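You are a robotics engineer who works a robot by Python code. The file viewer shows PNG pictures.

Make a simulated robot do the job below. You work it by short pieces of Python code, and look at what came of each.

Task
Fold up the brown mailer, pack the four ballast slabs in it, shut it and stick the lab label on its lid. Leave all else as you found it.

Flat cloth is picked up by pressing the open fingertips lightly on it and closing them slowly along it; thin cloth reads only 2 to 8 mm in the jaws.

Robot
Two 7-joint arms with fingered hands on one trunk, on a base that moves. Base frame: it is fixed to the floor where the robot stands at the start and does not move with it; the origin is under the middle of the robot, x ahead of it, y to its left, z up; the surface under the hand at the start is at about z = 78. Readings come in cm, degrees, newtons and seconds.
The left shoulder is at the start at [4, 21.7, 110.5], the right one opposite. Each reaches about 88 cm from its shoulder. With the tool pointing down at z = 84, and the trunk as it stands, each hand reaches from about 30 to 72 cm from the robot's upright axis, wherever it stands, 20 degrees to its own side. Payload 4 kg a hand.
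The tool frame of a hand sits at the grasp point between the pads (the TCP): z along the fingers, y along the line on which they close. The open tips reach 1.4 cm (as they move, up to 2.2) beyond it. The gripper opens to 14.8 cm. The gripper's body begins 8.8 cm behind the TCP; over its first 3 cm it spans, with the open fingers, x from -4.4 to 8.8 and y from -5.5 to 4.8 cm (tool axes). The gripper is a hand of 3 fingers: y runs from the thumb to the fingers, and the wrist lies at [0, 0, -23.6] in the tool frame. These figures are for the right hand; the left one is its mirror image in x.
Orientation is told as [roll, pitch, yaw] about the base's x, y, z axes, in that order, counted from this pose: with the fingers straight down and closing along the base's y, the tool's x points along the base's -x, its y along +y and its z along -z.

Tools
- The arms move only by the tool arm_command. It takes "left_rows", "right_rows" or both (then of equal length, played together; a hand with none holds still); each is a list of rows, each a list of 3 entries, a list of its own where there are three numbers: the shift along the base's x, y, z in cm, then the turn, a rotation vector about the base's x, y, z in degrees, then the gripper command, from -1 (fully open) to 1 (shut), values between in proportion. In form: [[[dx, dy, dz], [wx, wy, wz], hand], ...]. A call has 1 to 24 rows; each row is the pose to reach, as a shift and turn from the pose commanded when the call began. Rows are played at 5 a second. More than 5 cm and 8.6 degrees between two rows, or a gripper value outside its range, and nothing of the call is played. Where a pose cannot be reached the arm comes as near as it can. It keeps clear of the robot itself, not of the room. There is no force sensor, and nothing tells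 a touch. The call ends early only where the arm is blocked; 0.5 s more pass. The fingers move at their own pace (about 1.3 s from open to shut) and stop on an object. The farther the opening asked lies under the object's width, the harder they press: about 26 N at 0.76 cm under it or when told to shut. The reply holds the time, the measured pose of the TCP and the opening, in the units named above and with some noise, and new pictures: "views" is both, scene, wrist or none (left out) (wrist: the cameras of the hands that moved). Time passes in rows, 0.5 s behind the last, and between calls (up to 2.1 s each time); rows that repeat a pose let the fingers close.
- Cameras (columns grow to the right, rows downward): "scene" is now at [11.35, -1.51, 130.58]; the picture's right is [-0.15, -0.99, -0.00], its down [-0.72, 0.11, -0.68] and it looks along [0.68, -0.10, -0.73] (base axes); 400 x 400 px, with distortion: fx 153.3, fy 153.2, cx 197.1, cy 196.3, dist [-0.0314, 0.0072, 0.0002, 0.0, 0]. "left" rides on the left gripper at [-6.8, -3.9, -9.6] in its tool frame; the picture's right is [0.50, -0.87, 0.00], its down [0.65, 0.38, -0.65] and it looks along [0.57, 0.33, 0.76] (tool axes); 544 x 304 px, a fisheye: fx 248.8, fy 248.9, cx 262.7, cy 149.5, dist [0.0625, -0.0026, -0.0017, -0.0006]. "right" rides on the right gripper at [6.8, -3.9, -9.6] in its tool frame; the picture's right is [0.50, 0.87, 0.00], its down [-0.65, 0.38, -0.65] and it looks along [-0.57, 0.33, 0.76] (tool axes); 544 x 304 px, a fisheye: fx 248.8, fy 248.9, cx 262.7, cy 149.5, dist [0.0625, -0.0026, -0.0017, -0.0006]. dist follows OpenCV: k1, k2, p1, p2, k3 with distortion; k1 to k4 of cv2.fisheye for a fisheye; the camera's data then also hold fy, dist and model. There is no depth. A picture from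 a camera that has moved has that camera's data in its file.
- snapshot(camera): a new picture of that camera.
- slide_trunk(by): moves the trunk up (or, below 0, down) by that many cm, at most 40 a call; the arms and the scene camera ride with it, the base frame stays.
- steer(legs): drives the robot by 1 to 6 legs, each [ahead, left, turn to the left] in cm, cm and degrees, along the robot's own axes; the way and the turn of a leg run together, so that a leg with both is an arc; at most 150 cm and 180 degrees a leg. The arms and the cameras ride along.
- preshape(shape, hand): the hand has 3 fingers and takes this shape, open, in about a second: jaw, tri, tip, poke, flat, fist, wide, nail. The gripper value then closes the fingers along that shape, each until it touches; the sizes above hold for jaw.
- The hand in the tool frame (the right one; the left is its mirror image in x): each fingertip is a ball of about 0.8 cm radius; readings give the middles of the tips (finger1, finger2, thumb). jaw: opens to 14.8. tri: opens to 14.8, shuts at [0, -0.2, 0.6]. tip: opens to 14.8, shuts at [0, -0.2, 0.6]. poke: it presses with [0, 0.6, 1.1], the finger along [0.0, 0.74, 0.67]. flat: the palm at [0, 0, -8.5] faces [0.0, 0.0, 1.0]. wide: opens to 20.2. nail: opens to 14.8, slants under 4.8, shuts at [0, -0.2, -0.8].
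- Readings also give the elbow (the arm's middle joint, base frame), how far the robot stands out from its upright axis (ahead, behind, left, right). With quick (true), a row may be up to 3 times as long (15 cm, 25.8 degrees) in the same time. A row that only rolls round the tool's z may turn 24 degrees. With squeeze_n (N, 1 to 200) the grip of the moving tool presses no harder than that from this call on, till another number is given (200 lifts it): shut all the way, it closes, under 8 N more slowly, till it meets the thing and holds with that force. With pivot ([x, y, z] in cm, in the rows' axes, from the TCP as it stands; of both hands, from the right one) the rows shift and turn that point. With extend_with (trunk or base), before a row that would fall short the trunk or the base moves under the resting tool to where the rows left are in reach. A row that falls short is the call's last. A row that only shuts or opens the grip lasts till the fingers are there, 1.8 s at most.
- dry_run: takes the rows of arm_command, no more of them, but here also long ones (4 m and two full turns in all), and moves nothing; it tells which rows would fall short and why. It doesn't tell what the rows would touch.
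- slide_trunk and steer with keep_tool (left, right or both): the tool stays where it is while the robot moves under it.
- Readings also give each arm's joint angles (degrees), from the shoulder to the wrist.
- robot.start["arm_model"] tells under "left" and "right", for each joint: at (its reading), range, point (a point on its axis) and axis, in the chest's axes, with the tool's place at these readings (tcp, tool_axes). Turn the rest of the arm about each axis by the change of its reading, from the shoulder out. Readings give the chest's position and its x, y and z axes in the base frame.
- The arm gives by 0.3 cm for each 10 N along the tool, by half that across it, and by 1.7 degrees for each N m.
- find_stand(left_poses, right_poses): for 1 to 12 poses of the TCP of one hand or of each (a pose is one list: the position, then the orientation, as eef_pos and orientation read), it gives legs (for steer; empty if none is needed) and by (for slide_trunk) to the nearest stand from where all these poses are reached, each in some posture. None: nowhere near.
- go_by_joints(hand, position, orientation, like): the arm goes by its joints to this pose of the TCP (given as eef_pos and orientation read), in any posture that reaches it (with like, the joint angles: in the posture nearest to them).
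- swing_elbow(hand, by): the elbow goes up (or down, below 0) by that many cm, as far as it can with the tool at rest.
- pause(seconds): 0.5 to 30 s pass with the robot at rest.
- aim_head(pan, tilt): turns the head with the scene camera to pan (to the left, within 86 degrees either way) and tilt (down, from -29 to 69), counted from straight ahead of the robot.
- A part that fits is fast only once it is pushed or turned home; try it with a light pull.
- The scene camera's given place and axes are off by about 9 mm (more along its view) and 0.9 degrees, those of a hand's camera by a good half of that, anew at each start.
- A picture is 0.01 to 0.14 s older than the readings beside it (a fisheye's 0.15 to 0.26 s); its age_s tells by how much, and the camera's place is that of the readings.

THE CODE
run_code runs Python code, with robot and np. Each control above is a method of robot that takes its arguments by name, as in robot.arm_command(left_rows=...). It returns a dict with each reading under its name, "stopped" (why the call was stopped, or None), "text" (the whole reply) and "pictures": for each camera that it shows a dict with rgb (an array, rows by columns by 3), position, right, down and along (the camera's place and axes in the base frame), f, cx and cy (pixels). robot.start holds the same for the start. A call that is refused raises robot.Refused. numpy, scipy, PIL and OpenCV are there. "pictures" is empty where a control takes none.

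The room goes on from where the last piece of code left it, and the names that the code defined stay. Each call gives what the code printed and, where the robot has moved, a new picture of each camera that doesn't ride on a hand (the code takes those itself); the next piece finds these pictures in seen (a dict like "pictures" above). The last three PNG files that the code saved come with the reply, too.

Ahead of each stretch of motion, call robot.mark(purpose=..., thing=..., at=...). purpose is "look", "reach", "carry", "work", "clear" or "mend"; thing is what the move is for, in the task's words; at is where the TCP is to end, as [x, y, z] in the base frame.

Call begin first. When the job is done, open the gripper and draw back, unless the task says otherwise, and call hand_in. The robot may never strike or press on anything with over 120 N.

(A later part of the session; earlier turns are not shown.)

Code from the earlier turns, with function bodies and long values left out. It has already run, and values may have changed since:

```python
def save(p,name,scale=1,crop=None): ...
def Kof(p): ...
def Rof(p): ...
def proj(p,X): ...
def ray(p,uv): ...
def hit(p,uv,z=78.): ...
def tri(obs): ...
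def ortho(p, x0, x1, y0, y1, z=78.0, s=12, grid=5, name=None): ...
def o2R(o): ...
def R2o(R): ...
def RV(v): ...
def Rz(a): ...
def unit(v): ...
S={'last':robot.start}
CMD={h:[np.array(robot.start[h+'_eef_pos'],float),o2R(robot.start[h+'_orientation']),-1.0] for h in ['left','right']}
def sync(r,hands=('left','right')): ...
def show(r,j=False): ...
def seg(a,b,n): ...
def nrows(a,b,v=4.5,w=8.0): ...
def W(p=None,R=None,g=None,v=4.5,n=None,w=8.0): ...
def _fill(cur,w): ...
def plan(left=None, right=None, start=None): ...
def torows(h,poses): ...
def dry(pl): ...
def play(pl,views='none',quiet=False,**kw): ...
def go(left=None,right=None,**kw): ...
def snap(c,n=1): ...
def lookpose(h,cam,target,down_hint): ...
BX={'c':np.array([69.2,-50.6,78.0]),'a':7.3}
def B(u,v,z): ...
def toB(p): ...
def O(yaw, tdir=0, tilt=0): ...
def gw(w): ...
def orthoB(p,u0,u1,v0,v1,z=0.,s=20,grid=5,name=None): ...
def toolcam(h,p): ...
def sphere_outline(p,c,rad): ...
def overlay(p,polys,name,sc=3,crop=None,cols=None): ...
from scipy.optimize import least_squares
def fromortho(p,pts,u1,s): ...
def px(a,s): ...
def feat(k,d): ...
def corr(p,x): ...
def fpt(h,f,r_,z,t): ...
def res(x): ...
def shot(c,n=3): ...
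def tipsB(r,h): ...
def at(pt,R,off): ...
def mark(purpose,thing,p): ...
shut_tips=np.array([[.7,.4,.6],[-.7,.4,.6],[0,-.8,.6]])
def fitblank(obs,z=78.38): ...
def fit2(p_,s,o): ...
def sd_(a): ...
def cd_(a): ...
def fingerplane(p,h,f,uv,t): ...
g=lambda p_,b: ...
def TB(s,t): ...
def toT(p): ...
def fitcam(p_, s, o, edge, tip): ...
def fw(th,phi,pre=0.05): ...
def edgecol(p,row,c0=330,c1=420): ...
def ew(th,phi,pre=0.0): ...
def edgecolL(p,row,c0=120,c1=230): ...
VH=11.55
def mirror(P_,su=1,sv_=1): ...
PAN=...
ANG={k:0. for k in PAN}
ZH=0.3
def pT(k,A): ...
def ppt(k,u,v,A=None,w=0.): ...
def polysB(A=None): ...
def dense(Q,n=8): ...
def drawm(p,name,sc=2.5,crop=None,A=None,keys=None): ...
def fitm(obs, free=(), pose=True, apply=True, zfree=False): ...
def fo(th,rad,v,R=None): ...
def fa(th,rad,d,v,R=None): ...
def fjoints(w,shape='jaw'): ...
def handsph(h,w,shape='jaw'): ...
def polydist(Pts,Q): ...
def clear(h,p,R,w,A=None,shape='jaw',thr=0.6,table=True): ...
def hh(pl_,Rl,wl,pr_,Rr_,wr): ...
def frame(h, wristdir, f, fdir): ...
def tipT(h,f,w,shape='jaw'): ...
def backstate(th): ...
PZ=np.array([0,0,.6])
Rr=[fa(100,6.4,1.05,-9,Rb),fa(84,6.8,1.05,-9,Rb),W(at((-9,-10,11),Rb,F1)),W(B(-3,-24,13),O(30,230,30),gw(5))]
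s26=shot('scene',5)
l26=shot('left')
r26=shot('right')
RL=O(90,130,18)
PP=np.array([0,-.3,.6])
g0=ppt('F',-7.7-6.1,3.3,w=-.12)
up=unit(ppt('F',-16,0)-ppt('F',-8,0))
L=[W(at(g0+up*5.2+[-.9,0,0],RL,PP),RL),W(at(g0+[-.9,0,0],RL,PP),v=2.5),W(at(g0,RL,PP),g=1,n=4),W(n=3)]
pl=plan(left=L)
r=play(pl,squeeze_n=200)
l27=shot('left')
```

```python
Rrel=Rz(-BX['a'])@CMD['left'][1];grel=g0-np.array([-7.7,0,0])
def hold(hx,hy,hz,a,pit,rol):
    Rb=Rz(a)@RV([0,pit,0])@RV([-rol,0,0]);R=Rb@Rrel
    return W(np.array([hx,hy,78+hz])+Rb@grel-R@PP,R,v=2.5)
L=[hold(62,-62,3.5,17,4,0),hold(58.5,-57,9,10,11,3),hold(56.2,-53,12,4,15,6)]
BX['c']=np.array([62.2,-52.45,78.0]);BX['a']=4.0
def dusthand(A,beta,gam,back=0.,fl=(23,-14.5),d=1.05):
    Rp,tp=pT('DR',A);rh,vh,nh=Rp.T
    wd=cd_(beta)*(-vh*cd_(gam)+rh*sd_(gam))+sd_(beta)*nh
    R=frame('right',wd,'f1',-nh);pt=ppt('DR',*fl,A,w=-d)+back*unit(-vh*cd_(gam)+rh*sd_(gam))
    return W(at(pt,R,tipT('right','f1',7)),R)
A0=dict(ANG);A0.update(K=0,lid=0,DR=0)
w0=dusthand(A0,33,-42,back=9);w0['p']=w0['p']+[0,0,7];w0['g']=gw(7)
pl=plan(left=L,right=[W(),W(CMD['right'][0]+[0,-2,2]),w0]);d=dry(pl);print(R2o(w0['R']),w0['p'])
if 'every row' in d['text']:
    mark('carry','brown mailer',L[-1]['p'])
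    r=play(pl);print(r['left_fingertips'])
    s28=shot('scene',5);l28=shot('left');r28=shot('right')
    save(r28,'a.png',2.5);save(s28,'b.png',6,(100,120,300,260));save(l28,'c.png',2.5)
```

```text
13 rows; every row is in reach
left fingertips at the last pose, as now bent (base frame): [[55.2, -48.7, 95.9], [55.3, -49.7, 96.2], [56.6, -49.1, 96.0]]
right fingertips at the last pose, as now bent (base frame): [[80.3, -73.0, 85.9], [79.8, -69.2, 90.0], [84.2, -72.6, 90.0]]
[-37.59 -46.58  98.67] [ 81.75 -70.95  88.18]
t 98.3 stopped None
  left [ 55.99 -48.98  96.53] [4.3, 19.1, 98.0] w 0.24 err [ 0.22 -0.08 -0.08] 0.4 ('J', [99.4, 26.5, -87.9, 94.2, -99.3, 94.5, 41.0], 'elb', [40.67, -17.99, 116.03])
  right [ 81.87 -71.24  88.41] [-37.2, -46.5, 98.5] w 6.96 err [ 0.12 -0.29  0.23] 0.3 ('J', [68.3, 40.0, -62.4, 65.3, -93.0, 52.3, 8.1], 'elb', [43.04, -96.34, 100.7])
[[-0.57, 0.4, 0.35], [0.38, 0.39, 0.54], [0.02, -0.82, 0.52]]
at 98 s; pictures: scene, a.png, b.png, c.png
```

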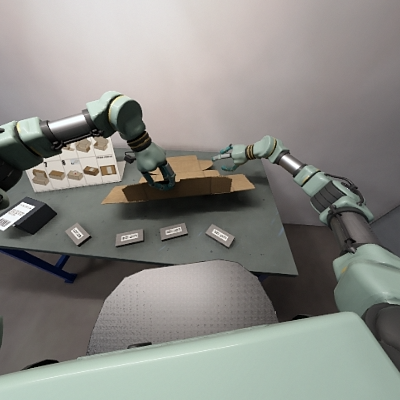

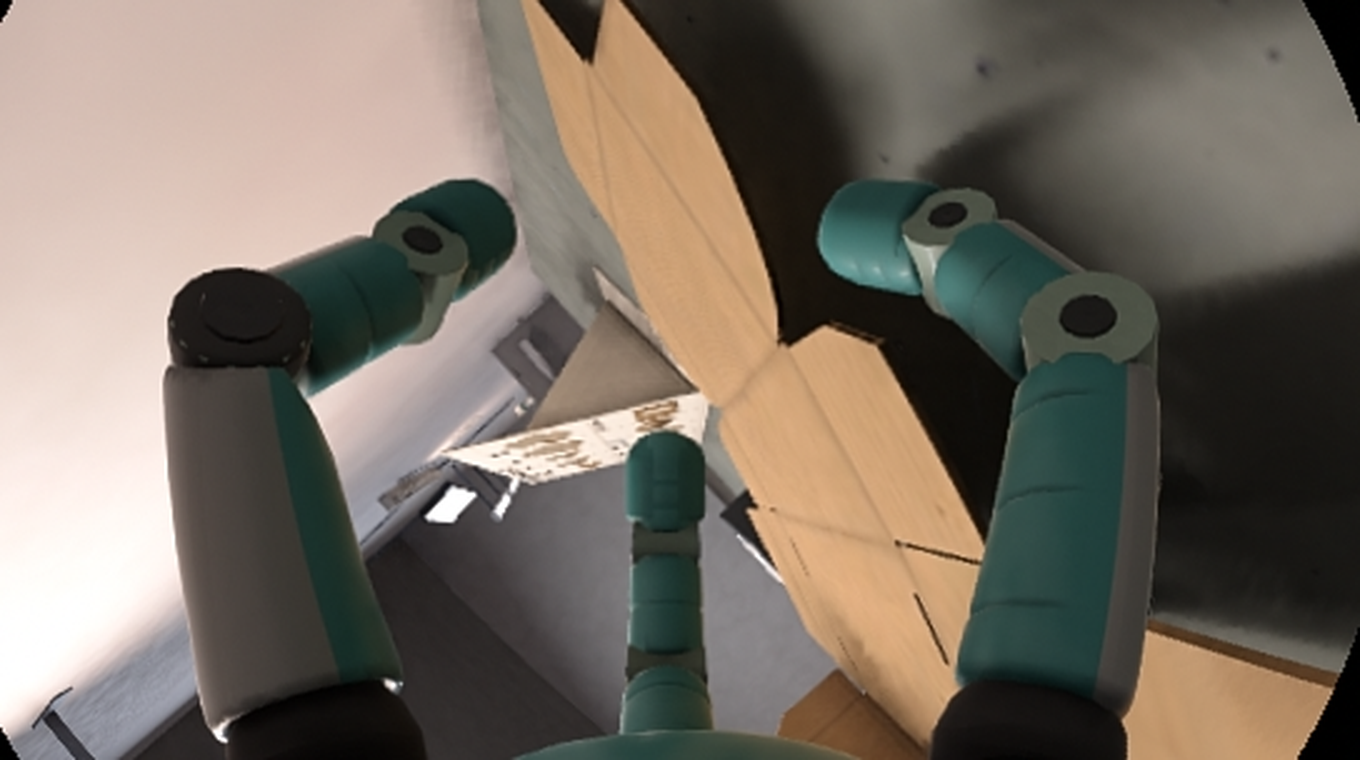

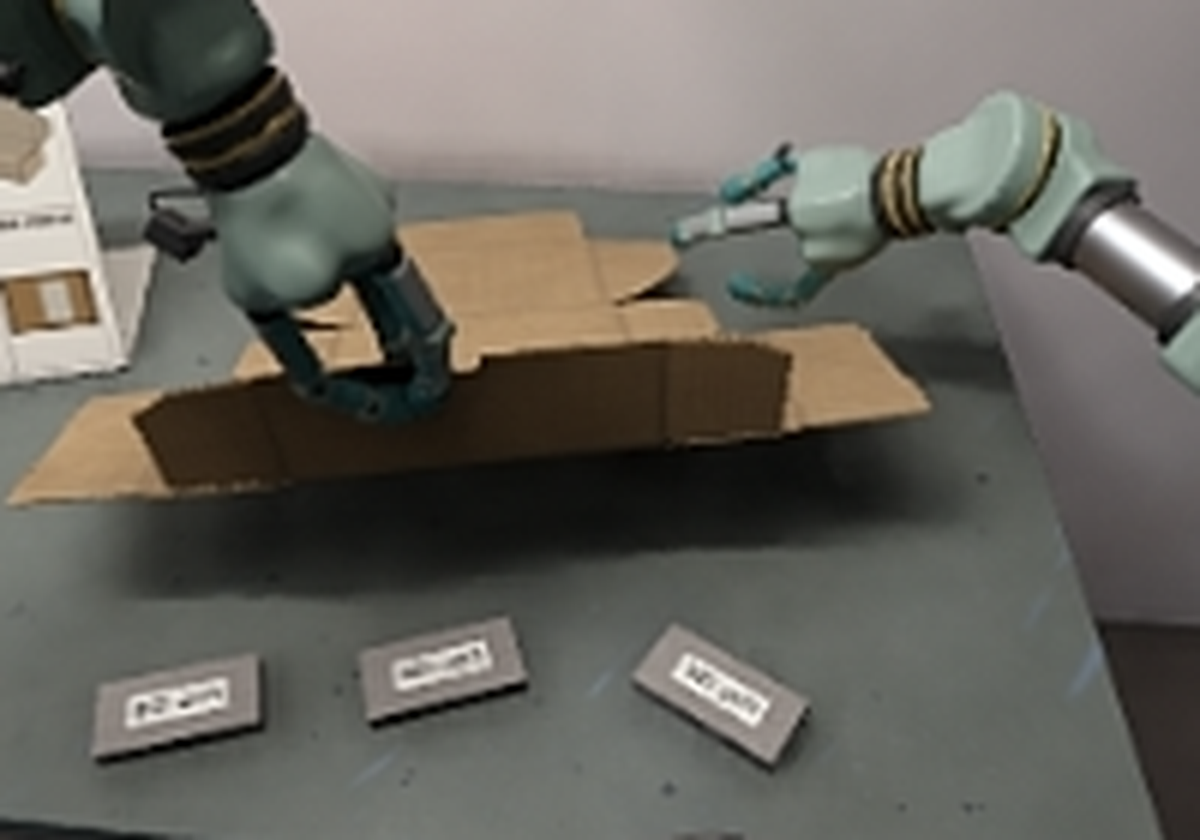

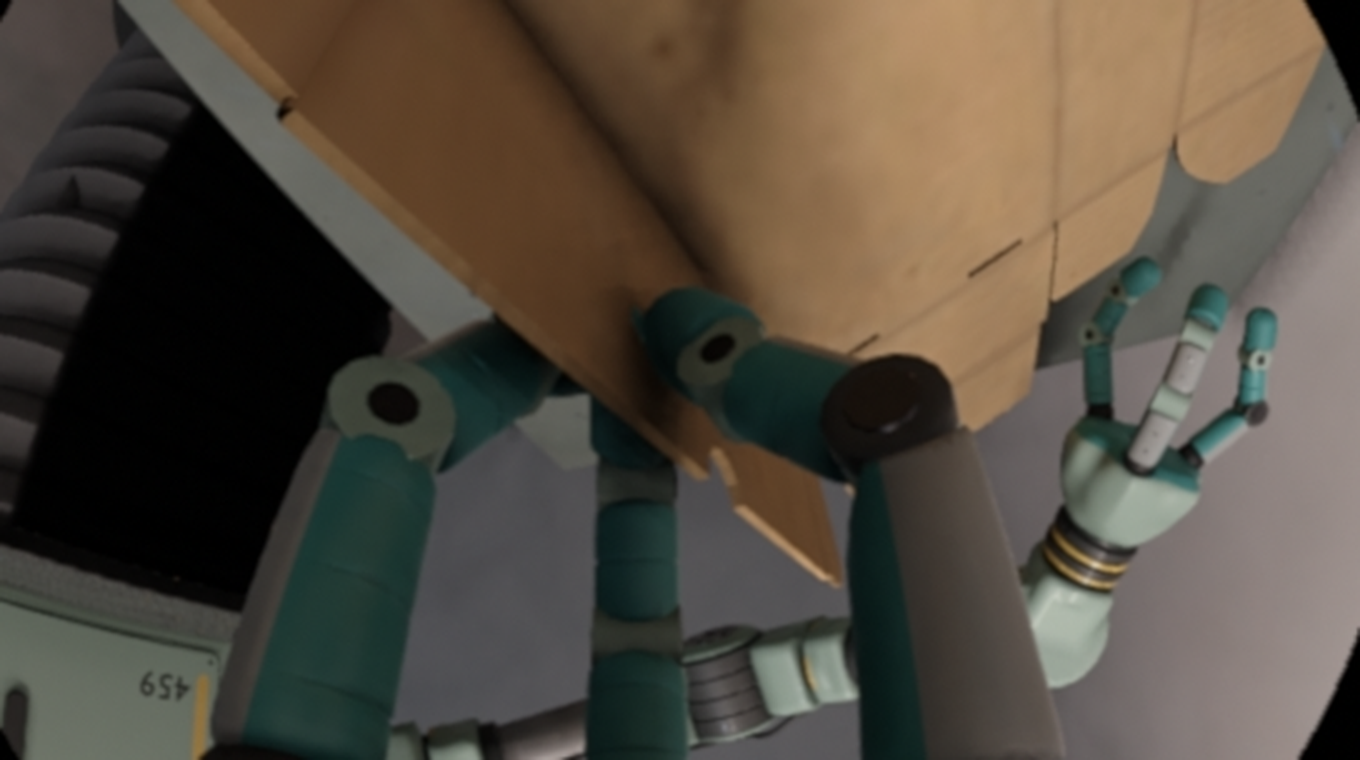

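```python
print('shut_tips',shut_tips,'PP',PP,'PZ',PZ,'ZH',ZH,'grel',grel,'Rrel',R2o(Rrel))
l28=shot('left');r28=shot('right');s28=shot('scene')
save(l28,'a.png',2.5);save(r28,'b.png',2.5);save(s28,'c.png',3)
```

```text
shut_tips [[ 0.7  0.4  0.6]
 [-0.7  0.4  0.6]
 [ 0.  -0.8  0.6]] PP [ 0.  -0.3  0.6] PZ [0.  0.  0.6] ZH 0.3 grel [-1.44  3.3   6.23] Rrel [-11.8   13.69  88.58]
at 98 s; pictures: a.png, b.png, c.png
```

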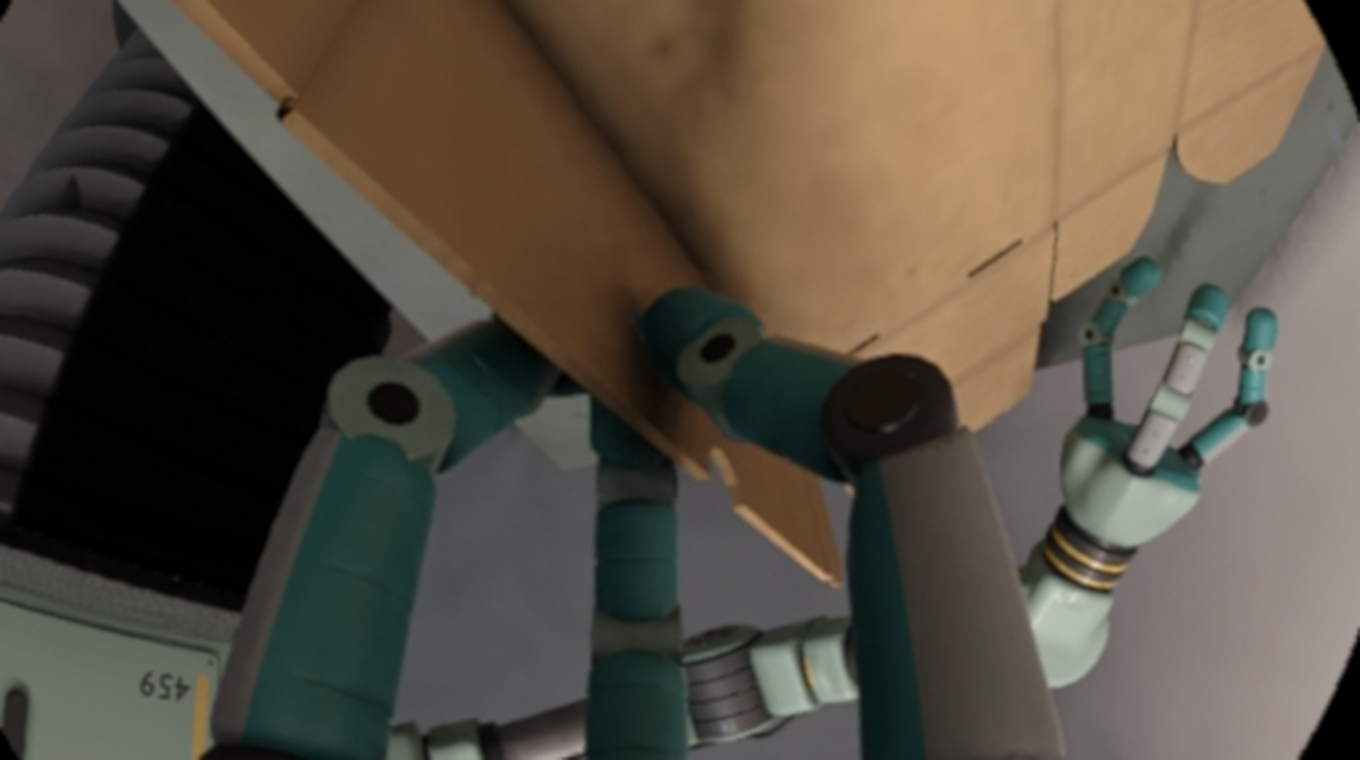

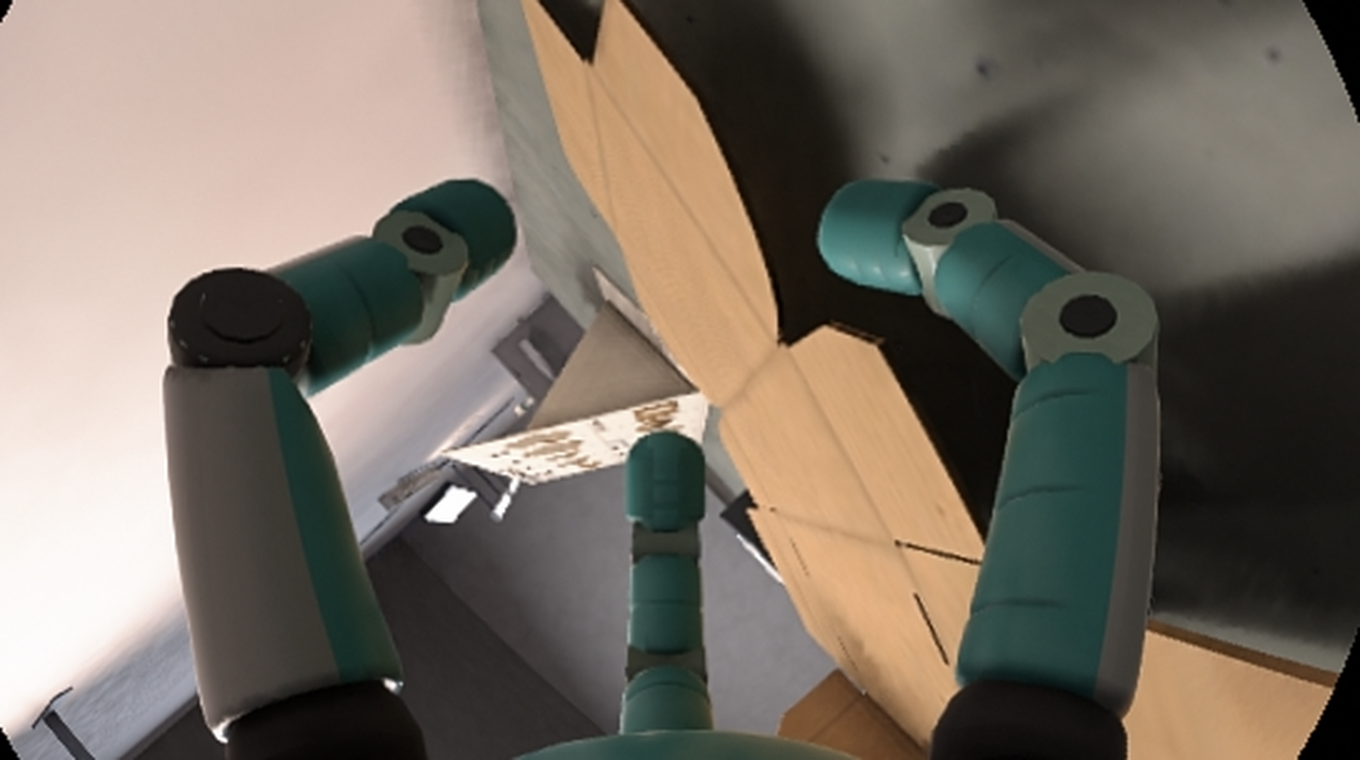

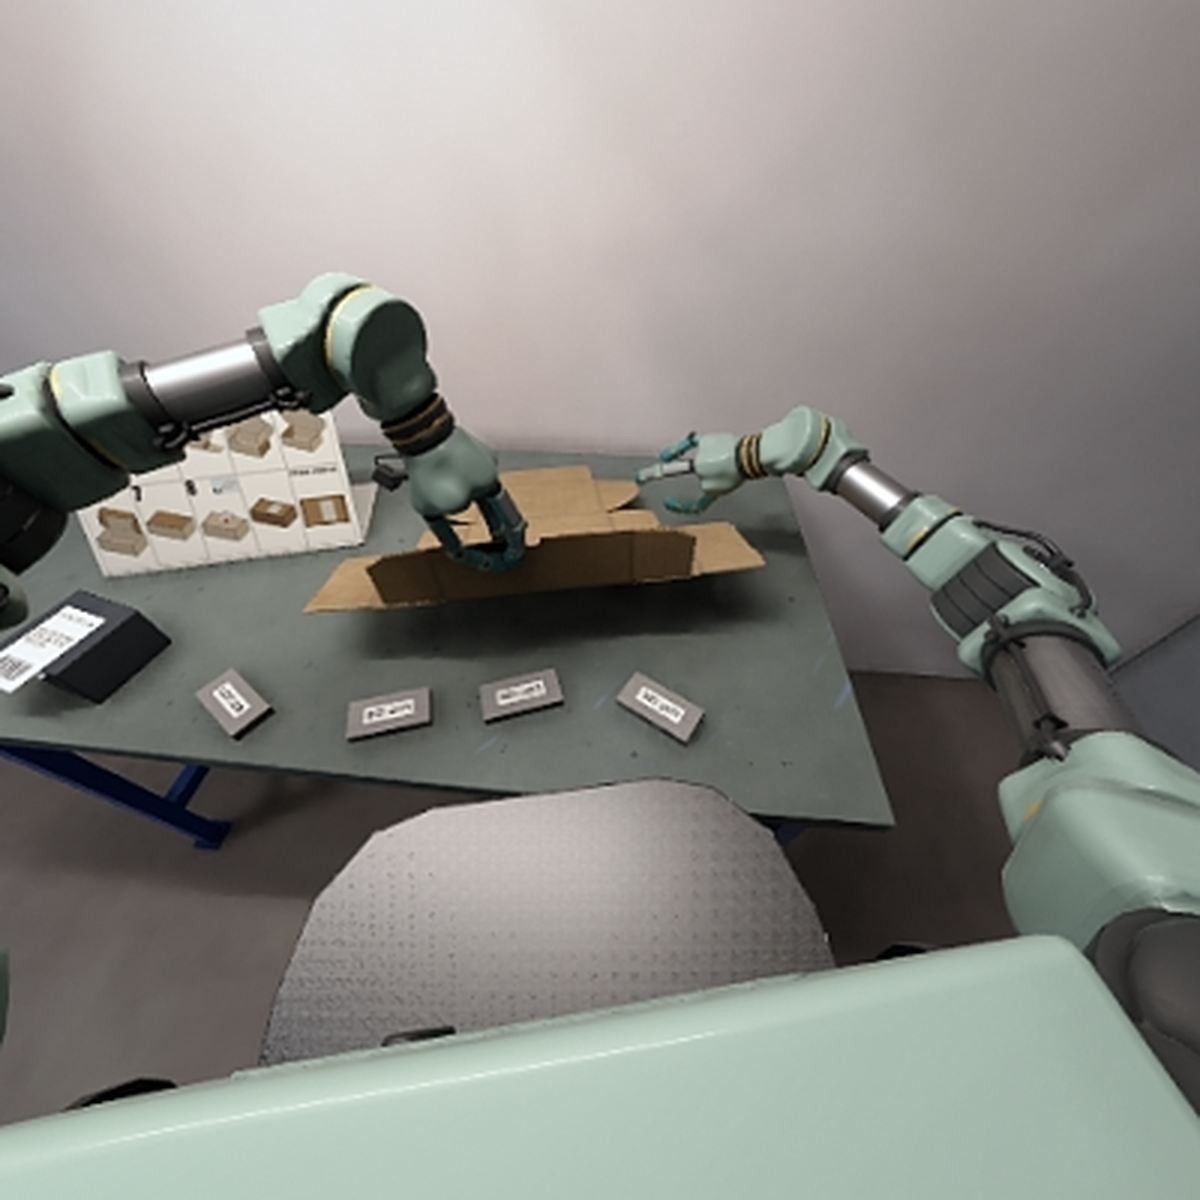

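```python
def fit6(obs,free,x0,prior=0.02):
    def world(q,k,u,v,w=0):
        A=dict(ANG);A.update(zip(free,q[6:]))
        return q[:3]+(Rz(q[3])@RV([0,q[4],0])@RV([-q[5],0,0]))@ppt(k,u,v,A,w)
    def f(q):
        e=[]
        for p_,s,o in obs:
            X=np.array([world(q,k,u,v) for k,u,v,_ in o])
            e+=list((proj(p_,X)-np.array([px(w,s) for *_,w in o])).ravel())
        e+=[(q[6+i]-ANG[k])*prior for i,k in enumerate(free)]
        return np.array(e)
    so=least_squares(f,list(x0)+[ANG[k] for k in free],loss='soft_l1');q=so.x
    print(np.round(q[:6],2),dict(zip(free,np.round(q[6:],1).tolist())),np.round(so.fun,1))
    return q,(lambda k,u,v,w=0:world(q,k,u,v,w))
obs=[(r28,2.5,[('DR',22.9,-18.2,(700,97)),('lid',16.15,-10.8,(779,344)),('KER',14.2,-18.7,(882,345)),('KER',15.45,-16.3,(830,326)),('base',7.8,-11.55,(897,544)),('lid',31,-10.6,(590,64)),('base',5.64,-11.18,(916,594)),('base',2.45,-11.18,(947,663))]),
(l28,2.5,[('lid',16.15,-10.8,(1175,145)),('base',7.8,-11.55,(1056,224)),('base',2.45,-11.18,(970,275)),('base',5.64,-11.18,(1021,241)),('KER',14.2,-18.7,(1134,248)),('KER',8.2,-18.6,(1055,300)),('base',-2.45,-11.18,(878,336))]),
(s28,3,[('IL',-7.13,28.85,(304,611)),('IR',-7.13,-28.85,(764,565)),('IR',7.13,-28.85,(731,522)),('IL',7.13,28.85,(337,564))])]
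q,wf=fit6(obs,['K','lid','DR','KER','SR','SL'],[63,-52.5,88,4,15,6])
for k,u,v in [('DR',22.9,-18.2),('DR',28,-18.2),('DR',23,-14.5),('DR',20,-16),('lid',31.2,-10.8),('lid',16.1,-10.8),('KER',14.2,-18.7),('KER',8.2,-18.7),('IR',7,-28.85),('IR',-7,-28.85),('IL',7,28.85),('base',-7.7,0)]: print(k,u,v,wf(k,u,v))
r=S['last'];print([B(*t) for t in tipsB(r,'right')])
save(l28,'a.png',5,(380,0,544,160))
```

```text
[ 63.13 -51.89  87.94   3.89  17.46   0.83] {'K': 2.0, 'lid': 2.2, 'DR': -0.4, 'KER': 0.1, 'SR': 0.3, 'SL': -2.7} [-0.5 -5.  -0.2  0.3 -1.2 -0.4 -0.9 -0.8 -1.2  0.4 -0.5 -2.  -0.8  0.5 -0.2  1.6 -1.6 -5.  -2.4 -1.  -3.2  0.8 -2.  -0.3 -4.1  0.1 -3.2 -0.3 -2.
  0.2 -0.7  0.6  1.  -0.3 -1.3  0.4  2.6 -0.8  0.   0.  -0.   0.   0.  -0.1]
DR 22.9 -18.2 [ 86.53 -68.53  82.32]
DR 28 -18.2 [ 91.49 -68.18  81.15]
DR 23 -14.5 [ 86.37 -64.83  82.27]
DR 20 -16 [ 83.56 -66.53  82.97]
lid 31.2 -10.8 [ 94.07 -60.59  80.37]
lid 16.1 -10.8 [ 79.41 -61.6   83.83]
KER 14.2 -18.7 [ 78.15 -69.61  84.46]
KER 8.2 -18.7 [ 72.38 -70.    86.05]
IR 7 -28.85 [ 72.   -80.2   86.62]
IR -7 -28.85 [ 58.67 -81.1   90.82]
IL 7 28.85 [ 67.56 -22.7   84.95]
base -7.7 0 [ 55.89 -52.38  90.54]
[array([ 80.72, -72.83,  84.64]), array([ 79.95, -67.77,  90.06]), array([ 85.78, -72.25,  89.89])]
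at 98 s; pictures: a.png
```

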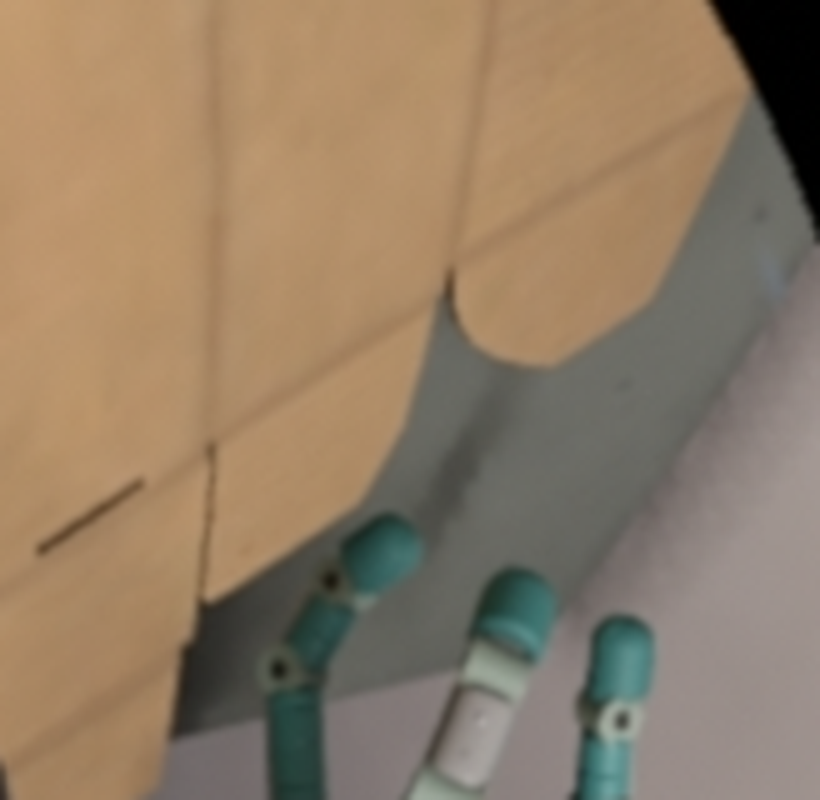

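```python
A0=dict(ANG);A0['F']=88
res=[]
for u in (-3,-2,-1):
  for v in (6,8,9.8):
    for ld in (90,100,110):
      for tl in (40,50,58):
        for yaw in (10,40,70,100,130,160,190,-20,-50):
            R=O(yaw,ld,tl);p=at((u,v,1.2),R,PZ)
            ok=None
            for K in (130,124,118,110):
                A=backstate(K);A['F']=88
                c=clear('left',p,R,0,A,thr=0.0)
                c={k:x for k,x in c.items() if not (k.split(':')[0] in('base','table','SL') and ('tip' in k or x>-0.45 and k.split(':')[0]!='table'))}
                if not c: ok=K;break
            if ok: res.append((ok,u,v,ld,tl,yaw))
res.sort(key=lambda t:(-t[0],t[2]));print(len(res));print(res[:60])
R=O(100,100,40);print(clear('left',at((-2.5,9.8,1.2),R,PZ),R,0,backstate(118)))
```

```text
22
[(118, -1, 8, 100, 58, 10), (118, -3, 9.8, 90, 50, 10), (118, -1, 9.8, 100, 50, 10), (118, -1, 9.8, 100, 58, 10), (110, -3, 8, 100, 40, 100), (110, -1, 8, 90, 50, 10), (110, -3, 9.8, 90, 40, 100), (110, -3, 9.8, 90, 40, 130), (110, -3, 9.8, 100, 40, 100), (110, -2, 9.8, 90, 50, 10), (110, -2, 9.8, 100, 40, 40), (110, -2, 9.8, 100, 40, 100), (110, -2, 9.8, 100, 40, 130), (110, -2, 9.8, 100, 40, 160), (110, -1, 9.8, 90, 50, 10), (110, -1, 9.8, 100, 40, 40), (110, -1, 9.8, 100, 40, 100), (110, -1, 9.8, 100, 40, 130), (110, -1, 9.8, 100, 40, 160), (110, -1, 9.8, 110, 40, 40), (110, -1, 9.8, 110, 40, 130), (110, -1, 9.8, 110, 40, 160)]
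{'DL:body': -0.7, 'base:f1tip': -0.4, 'base:f1L1': -0.3, 'SL:f1L1': -0.3, 'DL:wrist': -0.2, 'table:f1tip': -0.0, 'base:thtip': 0.0}
at 98 s; pictures: none, as the robot has not moved
```

```python
def bg(th):
    t=np.clip((th-10)/120,0,1);return 33*(1-t),-45+75*t
for th in (3,5,8,15,30,50,70,90,110,130):
    A=backstate(th);A['F']=88;w_=dusthand(A,*bg(th))
    print(th,np.round(toB(w_['p']+w_['R']@tipT('right','f1',7)),1),'wrist',np.round(w_['p']-23.6*w_['R'][:,2],1),round(np.linalg.norm(w_['p']-23.6*w_['R'][:,2]-[12.8,-78,110.5]),1),R2o(w_['R']),clear('right',w_['p'],w_['R'],7,A,thr=0.5))
print(CMD['right'][0],R2o(CMD['right'][1]))
pl=plan(right=[dusthand(backstate(th),*bg(th)) for th in (5,15,30,50,70,90,110,130)]);d=dry(pl)
```

```text
3 [ 23.  -14.5   0.3] wrist [ 73.1 -78.6  94.3] 62.5 [-43.77 -45.1  100.06] {'table:f1L1': -0.5, 'table:f1tip': -0.5, 'table:f1L2': -0.3, 'DR:f1L2': -0.2, 'DR:f1L1': 0.1, 'DR:f1tip': 0.2}
5 [ 23.  -14.5   1. ] wrist [ 72.3 -78.5  94.5] 61.6 [-47.71 -43.95 102.74] {'DR:f1L2': -0.2, 'DR:f1L1': 0.1, 'table:f1L1': 0.1, 'DR:f1tip': 0.2, 'table:f1tip': 0.2, 'table:f1L2': 0.3}
8 [ 22.9 -14.6   2. ] wrist [ 71.  -78.2  94.6] 60.3 [-53.32 -42.   106.37] {'DR:f1L2': -0.2, 'DR:f1L1': 0.1, 'DR:f1tip': 0.2}
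15 [ 22.5 -14.6   4.4] wrist [ 68.5 -78.6  94.3] 58.1 [-65.75 -36.19 116.8 ] {'DR:f1L2': -0.1, 'DR:f1L1': 0.1, 'DR:f1tip': 0.2}
30 [ 20.2 -14.6   9. ] wrist [ 64.5 -80.3  92.9] 54.7 [-83.27 -19.02 132.36] {'DR:f1L2': 0.1, 'DR:f1tip': 0.2, 'DR:f1L1': 0.2}
50 [ 16.5 -14.6  12.7] wrist [ 62.9 -83.8  91.9] 53.8 [-92.3    0.18 145.66] {'DR:f1tip': 0.2, 'DR:f1L1': 0.3, 'DR:f1L2': 0.4}
70 [ 11.7 -14.6  15. ] wrist [ 61.1 -86.5  92. ] 52.4 [-94.2   21.59 154.22] {'DR:f1tip': 0.2, 'DR:f1L1': 0.4}
90 [  6.4 -14.6  15.5] wrist [ 58.  -88.2  92.5] 49.7 [-90.06  42.99 161.41] {'DR:f1tip': 0.2}
110 [  1.3 -14.6  14.1] wrist [ 53.1 -88.7  92.2] 45.5 [-77.23  62.76 172.07] {'DR:f1tip': 0.1}
130 [ -3.  -14.6  11.1] wrist [ 47.  -88.   89.8] 41.2 [ -36.58   77.86 -153.6 ] {'DR:f1tip': 0.1, 'FER:thtip': 0.3, 'F:thtip': 0.3}
[ 81.75 -70.95  88.18] [-37.59 -46.58  98.67]
25 rows; every row is in reach
right fingertips at the last pose, as now bent (base frame): [[60.1, -67.6, 89.2], [58.7, -68.3, 82.0], [53.8, -64.9, 86.4]]
at 98 s; pictures: scene
```

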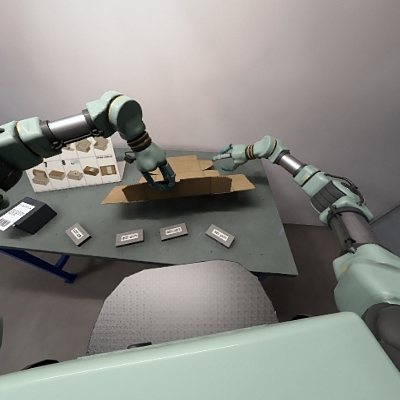

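```python
def clearW(h,p,R,w,wf,shape='jaw',thr=1.5):
    sp=handsph(h,w,shape);C=np.array([p+R@c for _,c,_ in sp]);rad=np.array([s[2] for s in sp]);res={}
    ds={k:polydist(C,np.array([wf(k,u,v) for u,v in PAN[k][3]]))-rad-.1 for k in PAN}
    ds['table']=C[:,2]-78-rad
    for k,d in ds.items():
        for (nm,_,_),x_ in zip(sp,d):
            if x_<thr and x_<res.get((k,nm),9): res[(k,nm)]=x_
    return {a+':'+b:round(float(v),1) for (a,b),v in sorted(res.items(),key=lambda t:t[1])[:6]}
A7=backstate(7);e1=dusthand(A7,33,-45,back=6);e2=dusthand(A7,33,-45,back=0);e2['v']=2.5
pl=plan(right=[e1,e2])
for p,R,g in pl['right']: print(np.round(p+R@tipT('right','f1',7),1),clearW('right',p,R,7,wf))
d=dry(pl)
```

```text
[ 81.4 -71.1  81.7] {}
[ 82.2 -69.9  79.1] {'IR:body': -0.3, 'DR:f2tip': -0.2, 'KER:f2L1': 0.1, 'table:f1L1': 0.2, 'table:f1L2': 0.3, 'table:f1tip': 0.3}
[ 83.5 -68.4  79.3] {'DR:f2tip': 0.2, 'table:f1L1': 0.4, 'table:f1L2': 0.5, 'table:f1tip': 0.5, 'DR:f2L1': 0.6, 'IR:wrist': 0.8}
[ 84.8 -66.9  79.5] {'table:f1L1': 0.5, 'KER:body': 0.7, 'table:f1L2': 0.7, 'table:f1tip': 0.7, 'DR:f2tip': 0.7, 'lid:f2tip': 0.7}
[ 86.1 -65.4  79.7] {'table:f1L1': 0.7, 'KER:body': 0.8, 'table:f1L2': 0.9, 'table:f1tip': 0.9, 'lid:f2tip': 1.2, 'KER:f1L3': 1.3}
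5 rows; every row is in reach
right fingertips at the last pose, as now bent (base frame): [[86.1, -65.7, 79.9], [84.7, -60.4, 84.9], [90.2, -65.2, 86.0]]
at 98 s; pictures: scene
```

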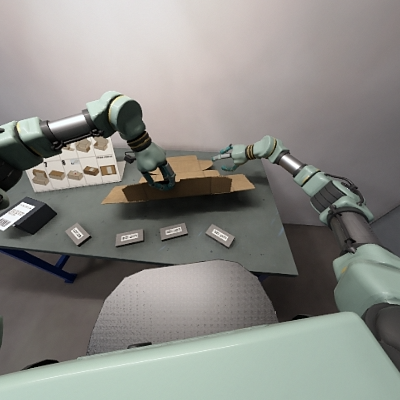

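```python
F1=tipT('right','f1',7)
Rn=dusthand(backstate(5),33,-45)['R']
tp=[(81.9,-70.6,82.0),(83.8,-68.2,80.8),(86.1,-65.4,80.4)]
pl=plan(right=[W(np.array(t)-Rn@F1,Rn,v=2.2) for t in tp])
for p,R,g in pl['right']: print(np.round(p+R@F1,1),clearW('right',p,R,7,wf,thr=2))
```

```text
[ 81.3 -71.5  83.1] {}
[ 81.9 -70.6  82. ] {'IR:body': 1.8}
[ 82.8 -69.4  81.4] {}
[ 83.8 -68.2  80.8] {'DR:f1tip': 1.4, 'DR:f2tip': 1.9, 'table:f1L1': 1.9, 'table:f1tip': 2.0}
[ 84.9 -66.8  80.6] {'DR:f1tip': 1.1, 'DR:f1L1': 1.3, 'table:f1L1': 1.7, 'table:f1tip': 1.8, 'table:f1L2': 1.9, 'KER:f1L3': 1.9}
[ 86.1 -65.4  80.4] {'DR:f1tip': 1.0, 'DR:f1L1': 1.2, 'DR:f1L2': 1.5, 'table:f1L1': 1.5, 'KER:body': 1.5, 'table:f1tip': 1.6}
at 98 s; pictures: none, as the robot has not moved
```

```python
mark('reach','brown mailer: lid flap, to raise the back wall',pl['right'][-1][0])
r=play(pl)
r29=shot('right');l29=shot('left');save(r29,'a.png',2.5);save(l29,'b.png',2.5)
print([B(*t) for t in tipsB(r,'right')])
```

```text
t 100.9 stopped None
  left [ 55.99 -48.93  96.51] [4.3, 19.1, 98.0] w 0.23 err [ 0.22 -0.03 -0.1 ] 0.4 ('J', [99.4, 26.6, -87.9, 94.2, -99.3, 94.5, 41.0], 'elb', [40.67, -17.99, 116.03])
  right [ 86.88 -64.1   84.56] [-47.4, -43.8, 103.0] w 6.96 err [ 0.09 -0.19  0.14] 0.5 ('J', [66.5, 26.3, -61.7, 51.8, -96.1, 39.7, 5.9], 'elb', [45.81, -88.45, 97.71])
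[array([ 86.16, -65.73,  80.7 ]), array([ 84.93, -60.51,  85.87]), array([ 90.51, -65.25,  86.57])]
at 101 s; pictures: scene, a.png, b.png
```

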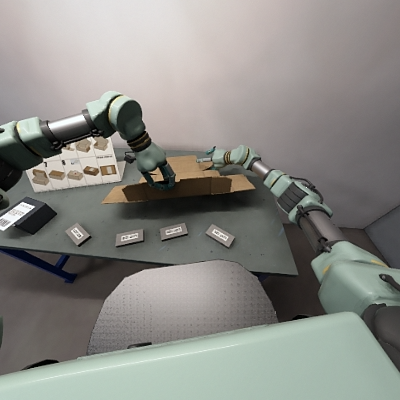

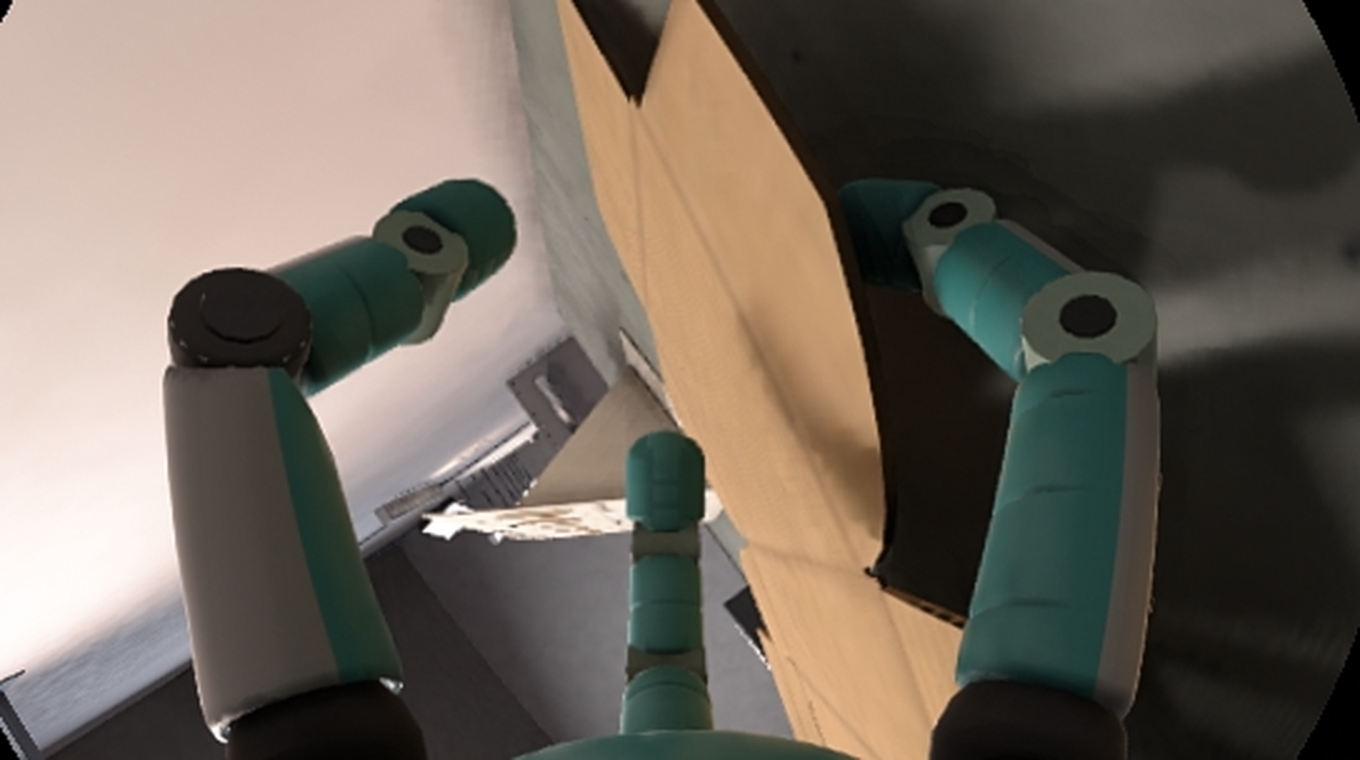

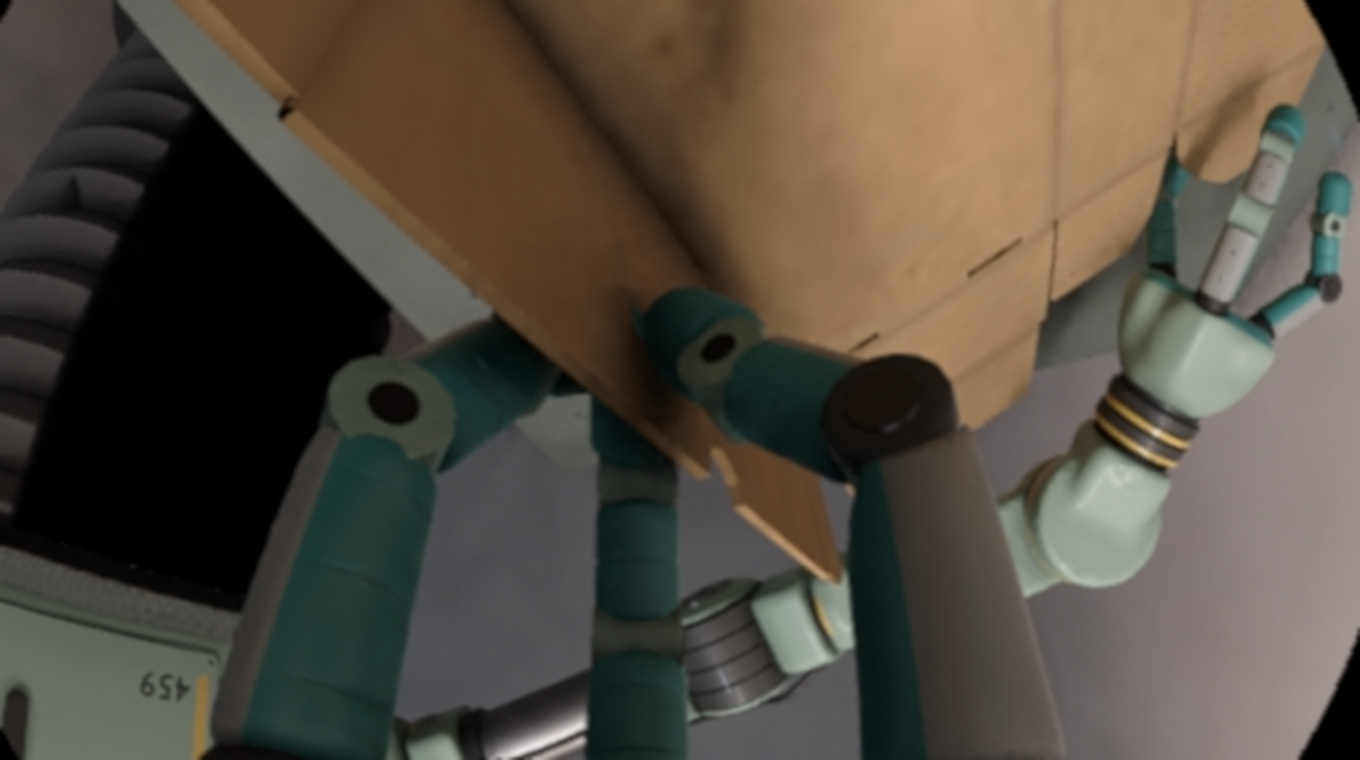

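```python
am=robot.start['arm_model']
for h in ('left','right'): print([j['range'] for j in (am[h]['joints'] if isinstance(am[h],dict) and 'joints' in am[h] else am[h])])
print(np.round(Rrel,2))
def farc(th,rad,pit,v=3.3):
    R=Rz(BX['a'])@RV([0,pit,0])@Rrel
    return W(at((-7.7-rad*cd_(th),v,0.3+rad*sd_(th)),R,PP),R,v=1.5)
for pm in (20,28,35):
    pl=plan(left=[hold(54.9,-53,6,4,7.5,3),hold(54.5,-53,0,4,0,0),farc(90,5.85,8),farc(110,5.8,pm*.7),farc(132,5.8,pm)]);d=dry(pl)
    A=dict(ANG);A['F']=132;w_=farc(132,5.8,pm);print(clear('left',w_['p'],w_['R'],0.2,A))
    e=dusthand(backstate(6),33,-45);print(hh(w_['p'],w_['R'],0.2,e['p'],e['R'],7))
```

```text
Traceback (most recent call last):
  File "code73", line 2, in <module>
    for h in ('left','right'): print([j['range'] for j in (am[h]['joints'] if isinstance(am[h],dict) and 'joints' in am[h] else am[h])])
                                      ~^^^^^^^^^
TypeError: string indices must be integers, not 'str'
at 101 s; pictures: none, as the robot has not moved
```

```python
print(str(am['left'])[:900])
print(np.round(Rrel,2))
def farc(th,rad,pit,v=3.3):
    R=Rz(BX['a'])@RV([0,pit,0])@Rrel
    return W(at((-7.7-rad*cd_(th),v,0.3+rad*sd_(th)),R,PP),R,v=1.5)
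for pm in (20,28,35):
    pl=plan(left=[hold(54.9,-53,6,4,7.5,3),hold(54.5,-53,0,4,0,0),farc(90,5.85,8),farc(110,5.8,pm*.7),farc(132,5.8,pm)]);d=dry(pl)
    A=dict(ANG);A['F']=132;w_=farc(132,5.8,pm);print(clear('left',w_['p'],w_['R'],0.2,A))
    e=dusthand(backstate(6),33,-45);print(hh(w_['p'],w_['R'],0.2,e['p'],e['R'],7))
```

```text
{'at': [118.57, 6.81, -99.11, 71.52, -99.88, 115.24, -64.82], 'range': [[-66.0, 170.0], [-23.0, 147.0], [-147.0, 147.0], [2.0, 144.0], [-164.0, 164.0], [-164.0, 164.0], [-172.0, 172.0]], 'point': [[3.51, 14.82, 0.07], [3.51, 21.84, 0.06], [13.04, 23.15, 5.31], [35.82, 23.25, 17.3], [42.09, 16.59, 19.41], [50.5, -0.26, 20.83], [50.55, -0.27, 15.33]], 'axis': [[0.0, -1.0, 0.0016], [-0.4821, 0.0014, 0.8761], [-0.8699, -0.1193, -0.4785], [0.4596, 0.1558, -0.8744], [-0.4454, 0.8922, -0.0752], [0.3644, 0.7848, 0.5013], [-0.008, 0.0023, 1.0]], 'slides': [False, False, False, False, False, False, False], 'tcp': [50.69, -0.31, -2.74], 'tool_axes': [[-1.0, 0.0, -0.008], [0.0, 1.0, -0.0023], [0.008, -0.0023, -1.0]]}
[[-0.02 -0.98  0.2 ]
 [-0.97 -0.02 -0.24]
 [ 0.24 -0.2  -0.95]]
12 rows; every row is in reach
left fingertips at the last pose, as now bent (base frame): [[57.4, -49.0, 82.7], [57.6, -50.1, 82.9], [58.8, -49.5, 82.5]]
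{'F:thtip': -0.4, 'F:f1tip': -0.4, 'F:f2tip': -0.2, 'F:thL1': -0.1, 'F:f1L1': 0.3, 'F:thL2': 0.6}
(20.9, 'thL2', 'f2L2')
12 rows; every row is in reach
left fingertips at the last pose, as now bent (base frame): [[57.5, -49.0, 82.8], [57.6, -50.0, 83.0], [58.8, -49.5, 82.4]]
{'F:thtip': -0.4, 'F:f1tip': -0.3, 'F:f2tip': -0.2, 'F:thL1': 0.0, 'F:f1L1': 0.4}
(20.4, 'thL3', 'f2L2')
13 rows; every row is in reach
left fingertips at the last pose, as now bent (base frame): [[57.5, -49.0, 82.9], [57.7, -50.0, 83.1], [58.7, -49.5, 82.3]]
{'F:thtip': -0.3, 'F:f1tip': -0.2, 'F:f2tip': -0.1, 'F:thL1': 0.2, 'F:f1L1': 0.4, 'F:f2L1': 0.5}
(19.6, 'body', 'f2L2')
at 101 s; pictures: scene
```

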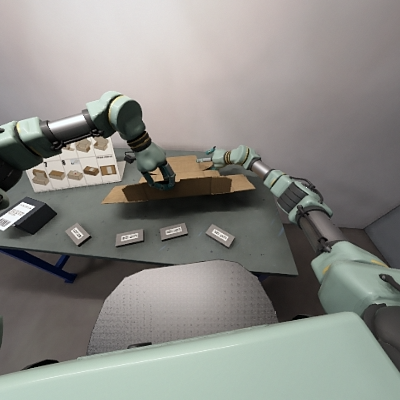

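```python
e=dusthand(backstate(6),33,-45)
mark('carry','brown mailer',hold(54.5,-53,0,4,0,0)['p'])
r=go(left=[hold(54.9,-53,6,4,7.5,3),hold(54.5,-53,0,4,0,0)],right=[W(),e])
r30=shot('right');l30=shot('left');s30=shot('scene')
A=backstate(6)
drawm(r30,'a.png',2.5,A=A);drawm(l30,'b.png',2.5,A=A);drawm(s30,'c.png',5,(90,120,290,260),A=A)
print(tipsB(r,'right'),tipsB(r,'left'))
```

```text
t 102.8 stopped None
  left [ 52.42 -49.57  84.74] [-11.1, 13.9, 92.6] w 0.23 err [ 0.01  0.13 -0.  ] 0.7 ('J', [90.9, 27.8, -96.3, 116.5, -127.0, 83.0, 65.7], 'elb', [40.74, -17.49, 110.35])
  right [ 86.89 -63.98  83.6 ] [-49.3, -43.6, 104.3] w 7.01 err [ 0.13 -0.14  0.22] 0.6 ('J', [64.9, 25.9, -60.9, 51.7, -95.6, 37.5, 4.5], 'elb', [45.29, -88.25, 96.63])
[[ 23.01 -14.73   1.51]
 [ 22.1   -9.51   6.87]
 [ 27.31 -14.63   7.69]] [[-9.7   4.13  6.17]
 [-9.81  2.91  6.39]
 [-8.47  3.48  6.36]]
at 103 s; pictures: scene, a.png, b.png, c.png
```

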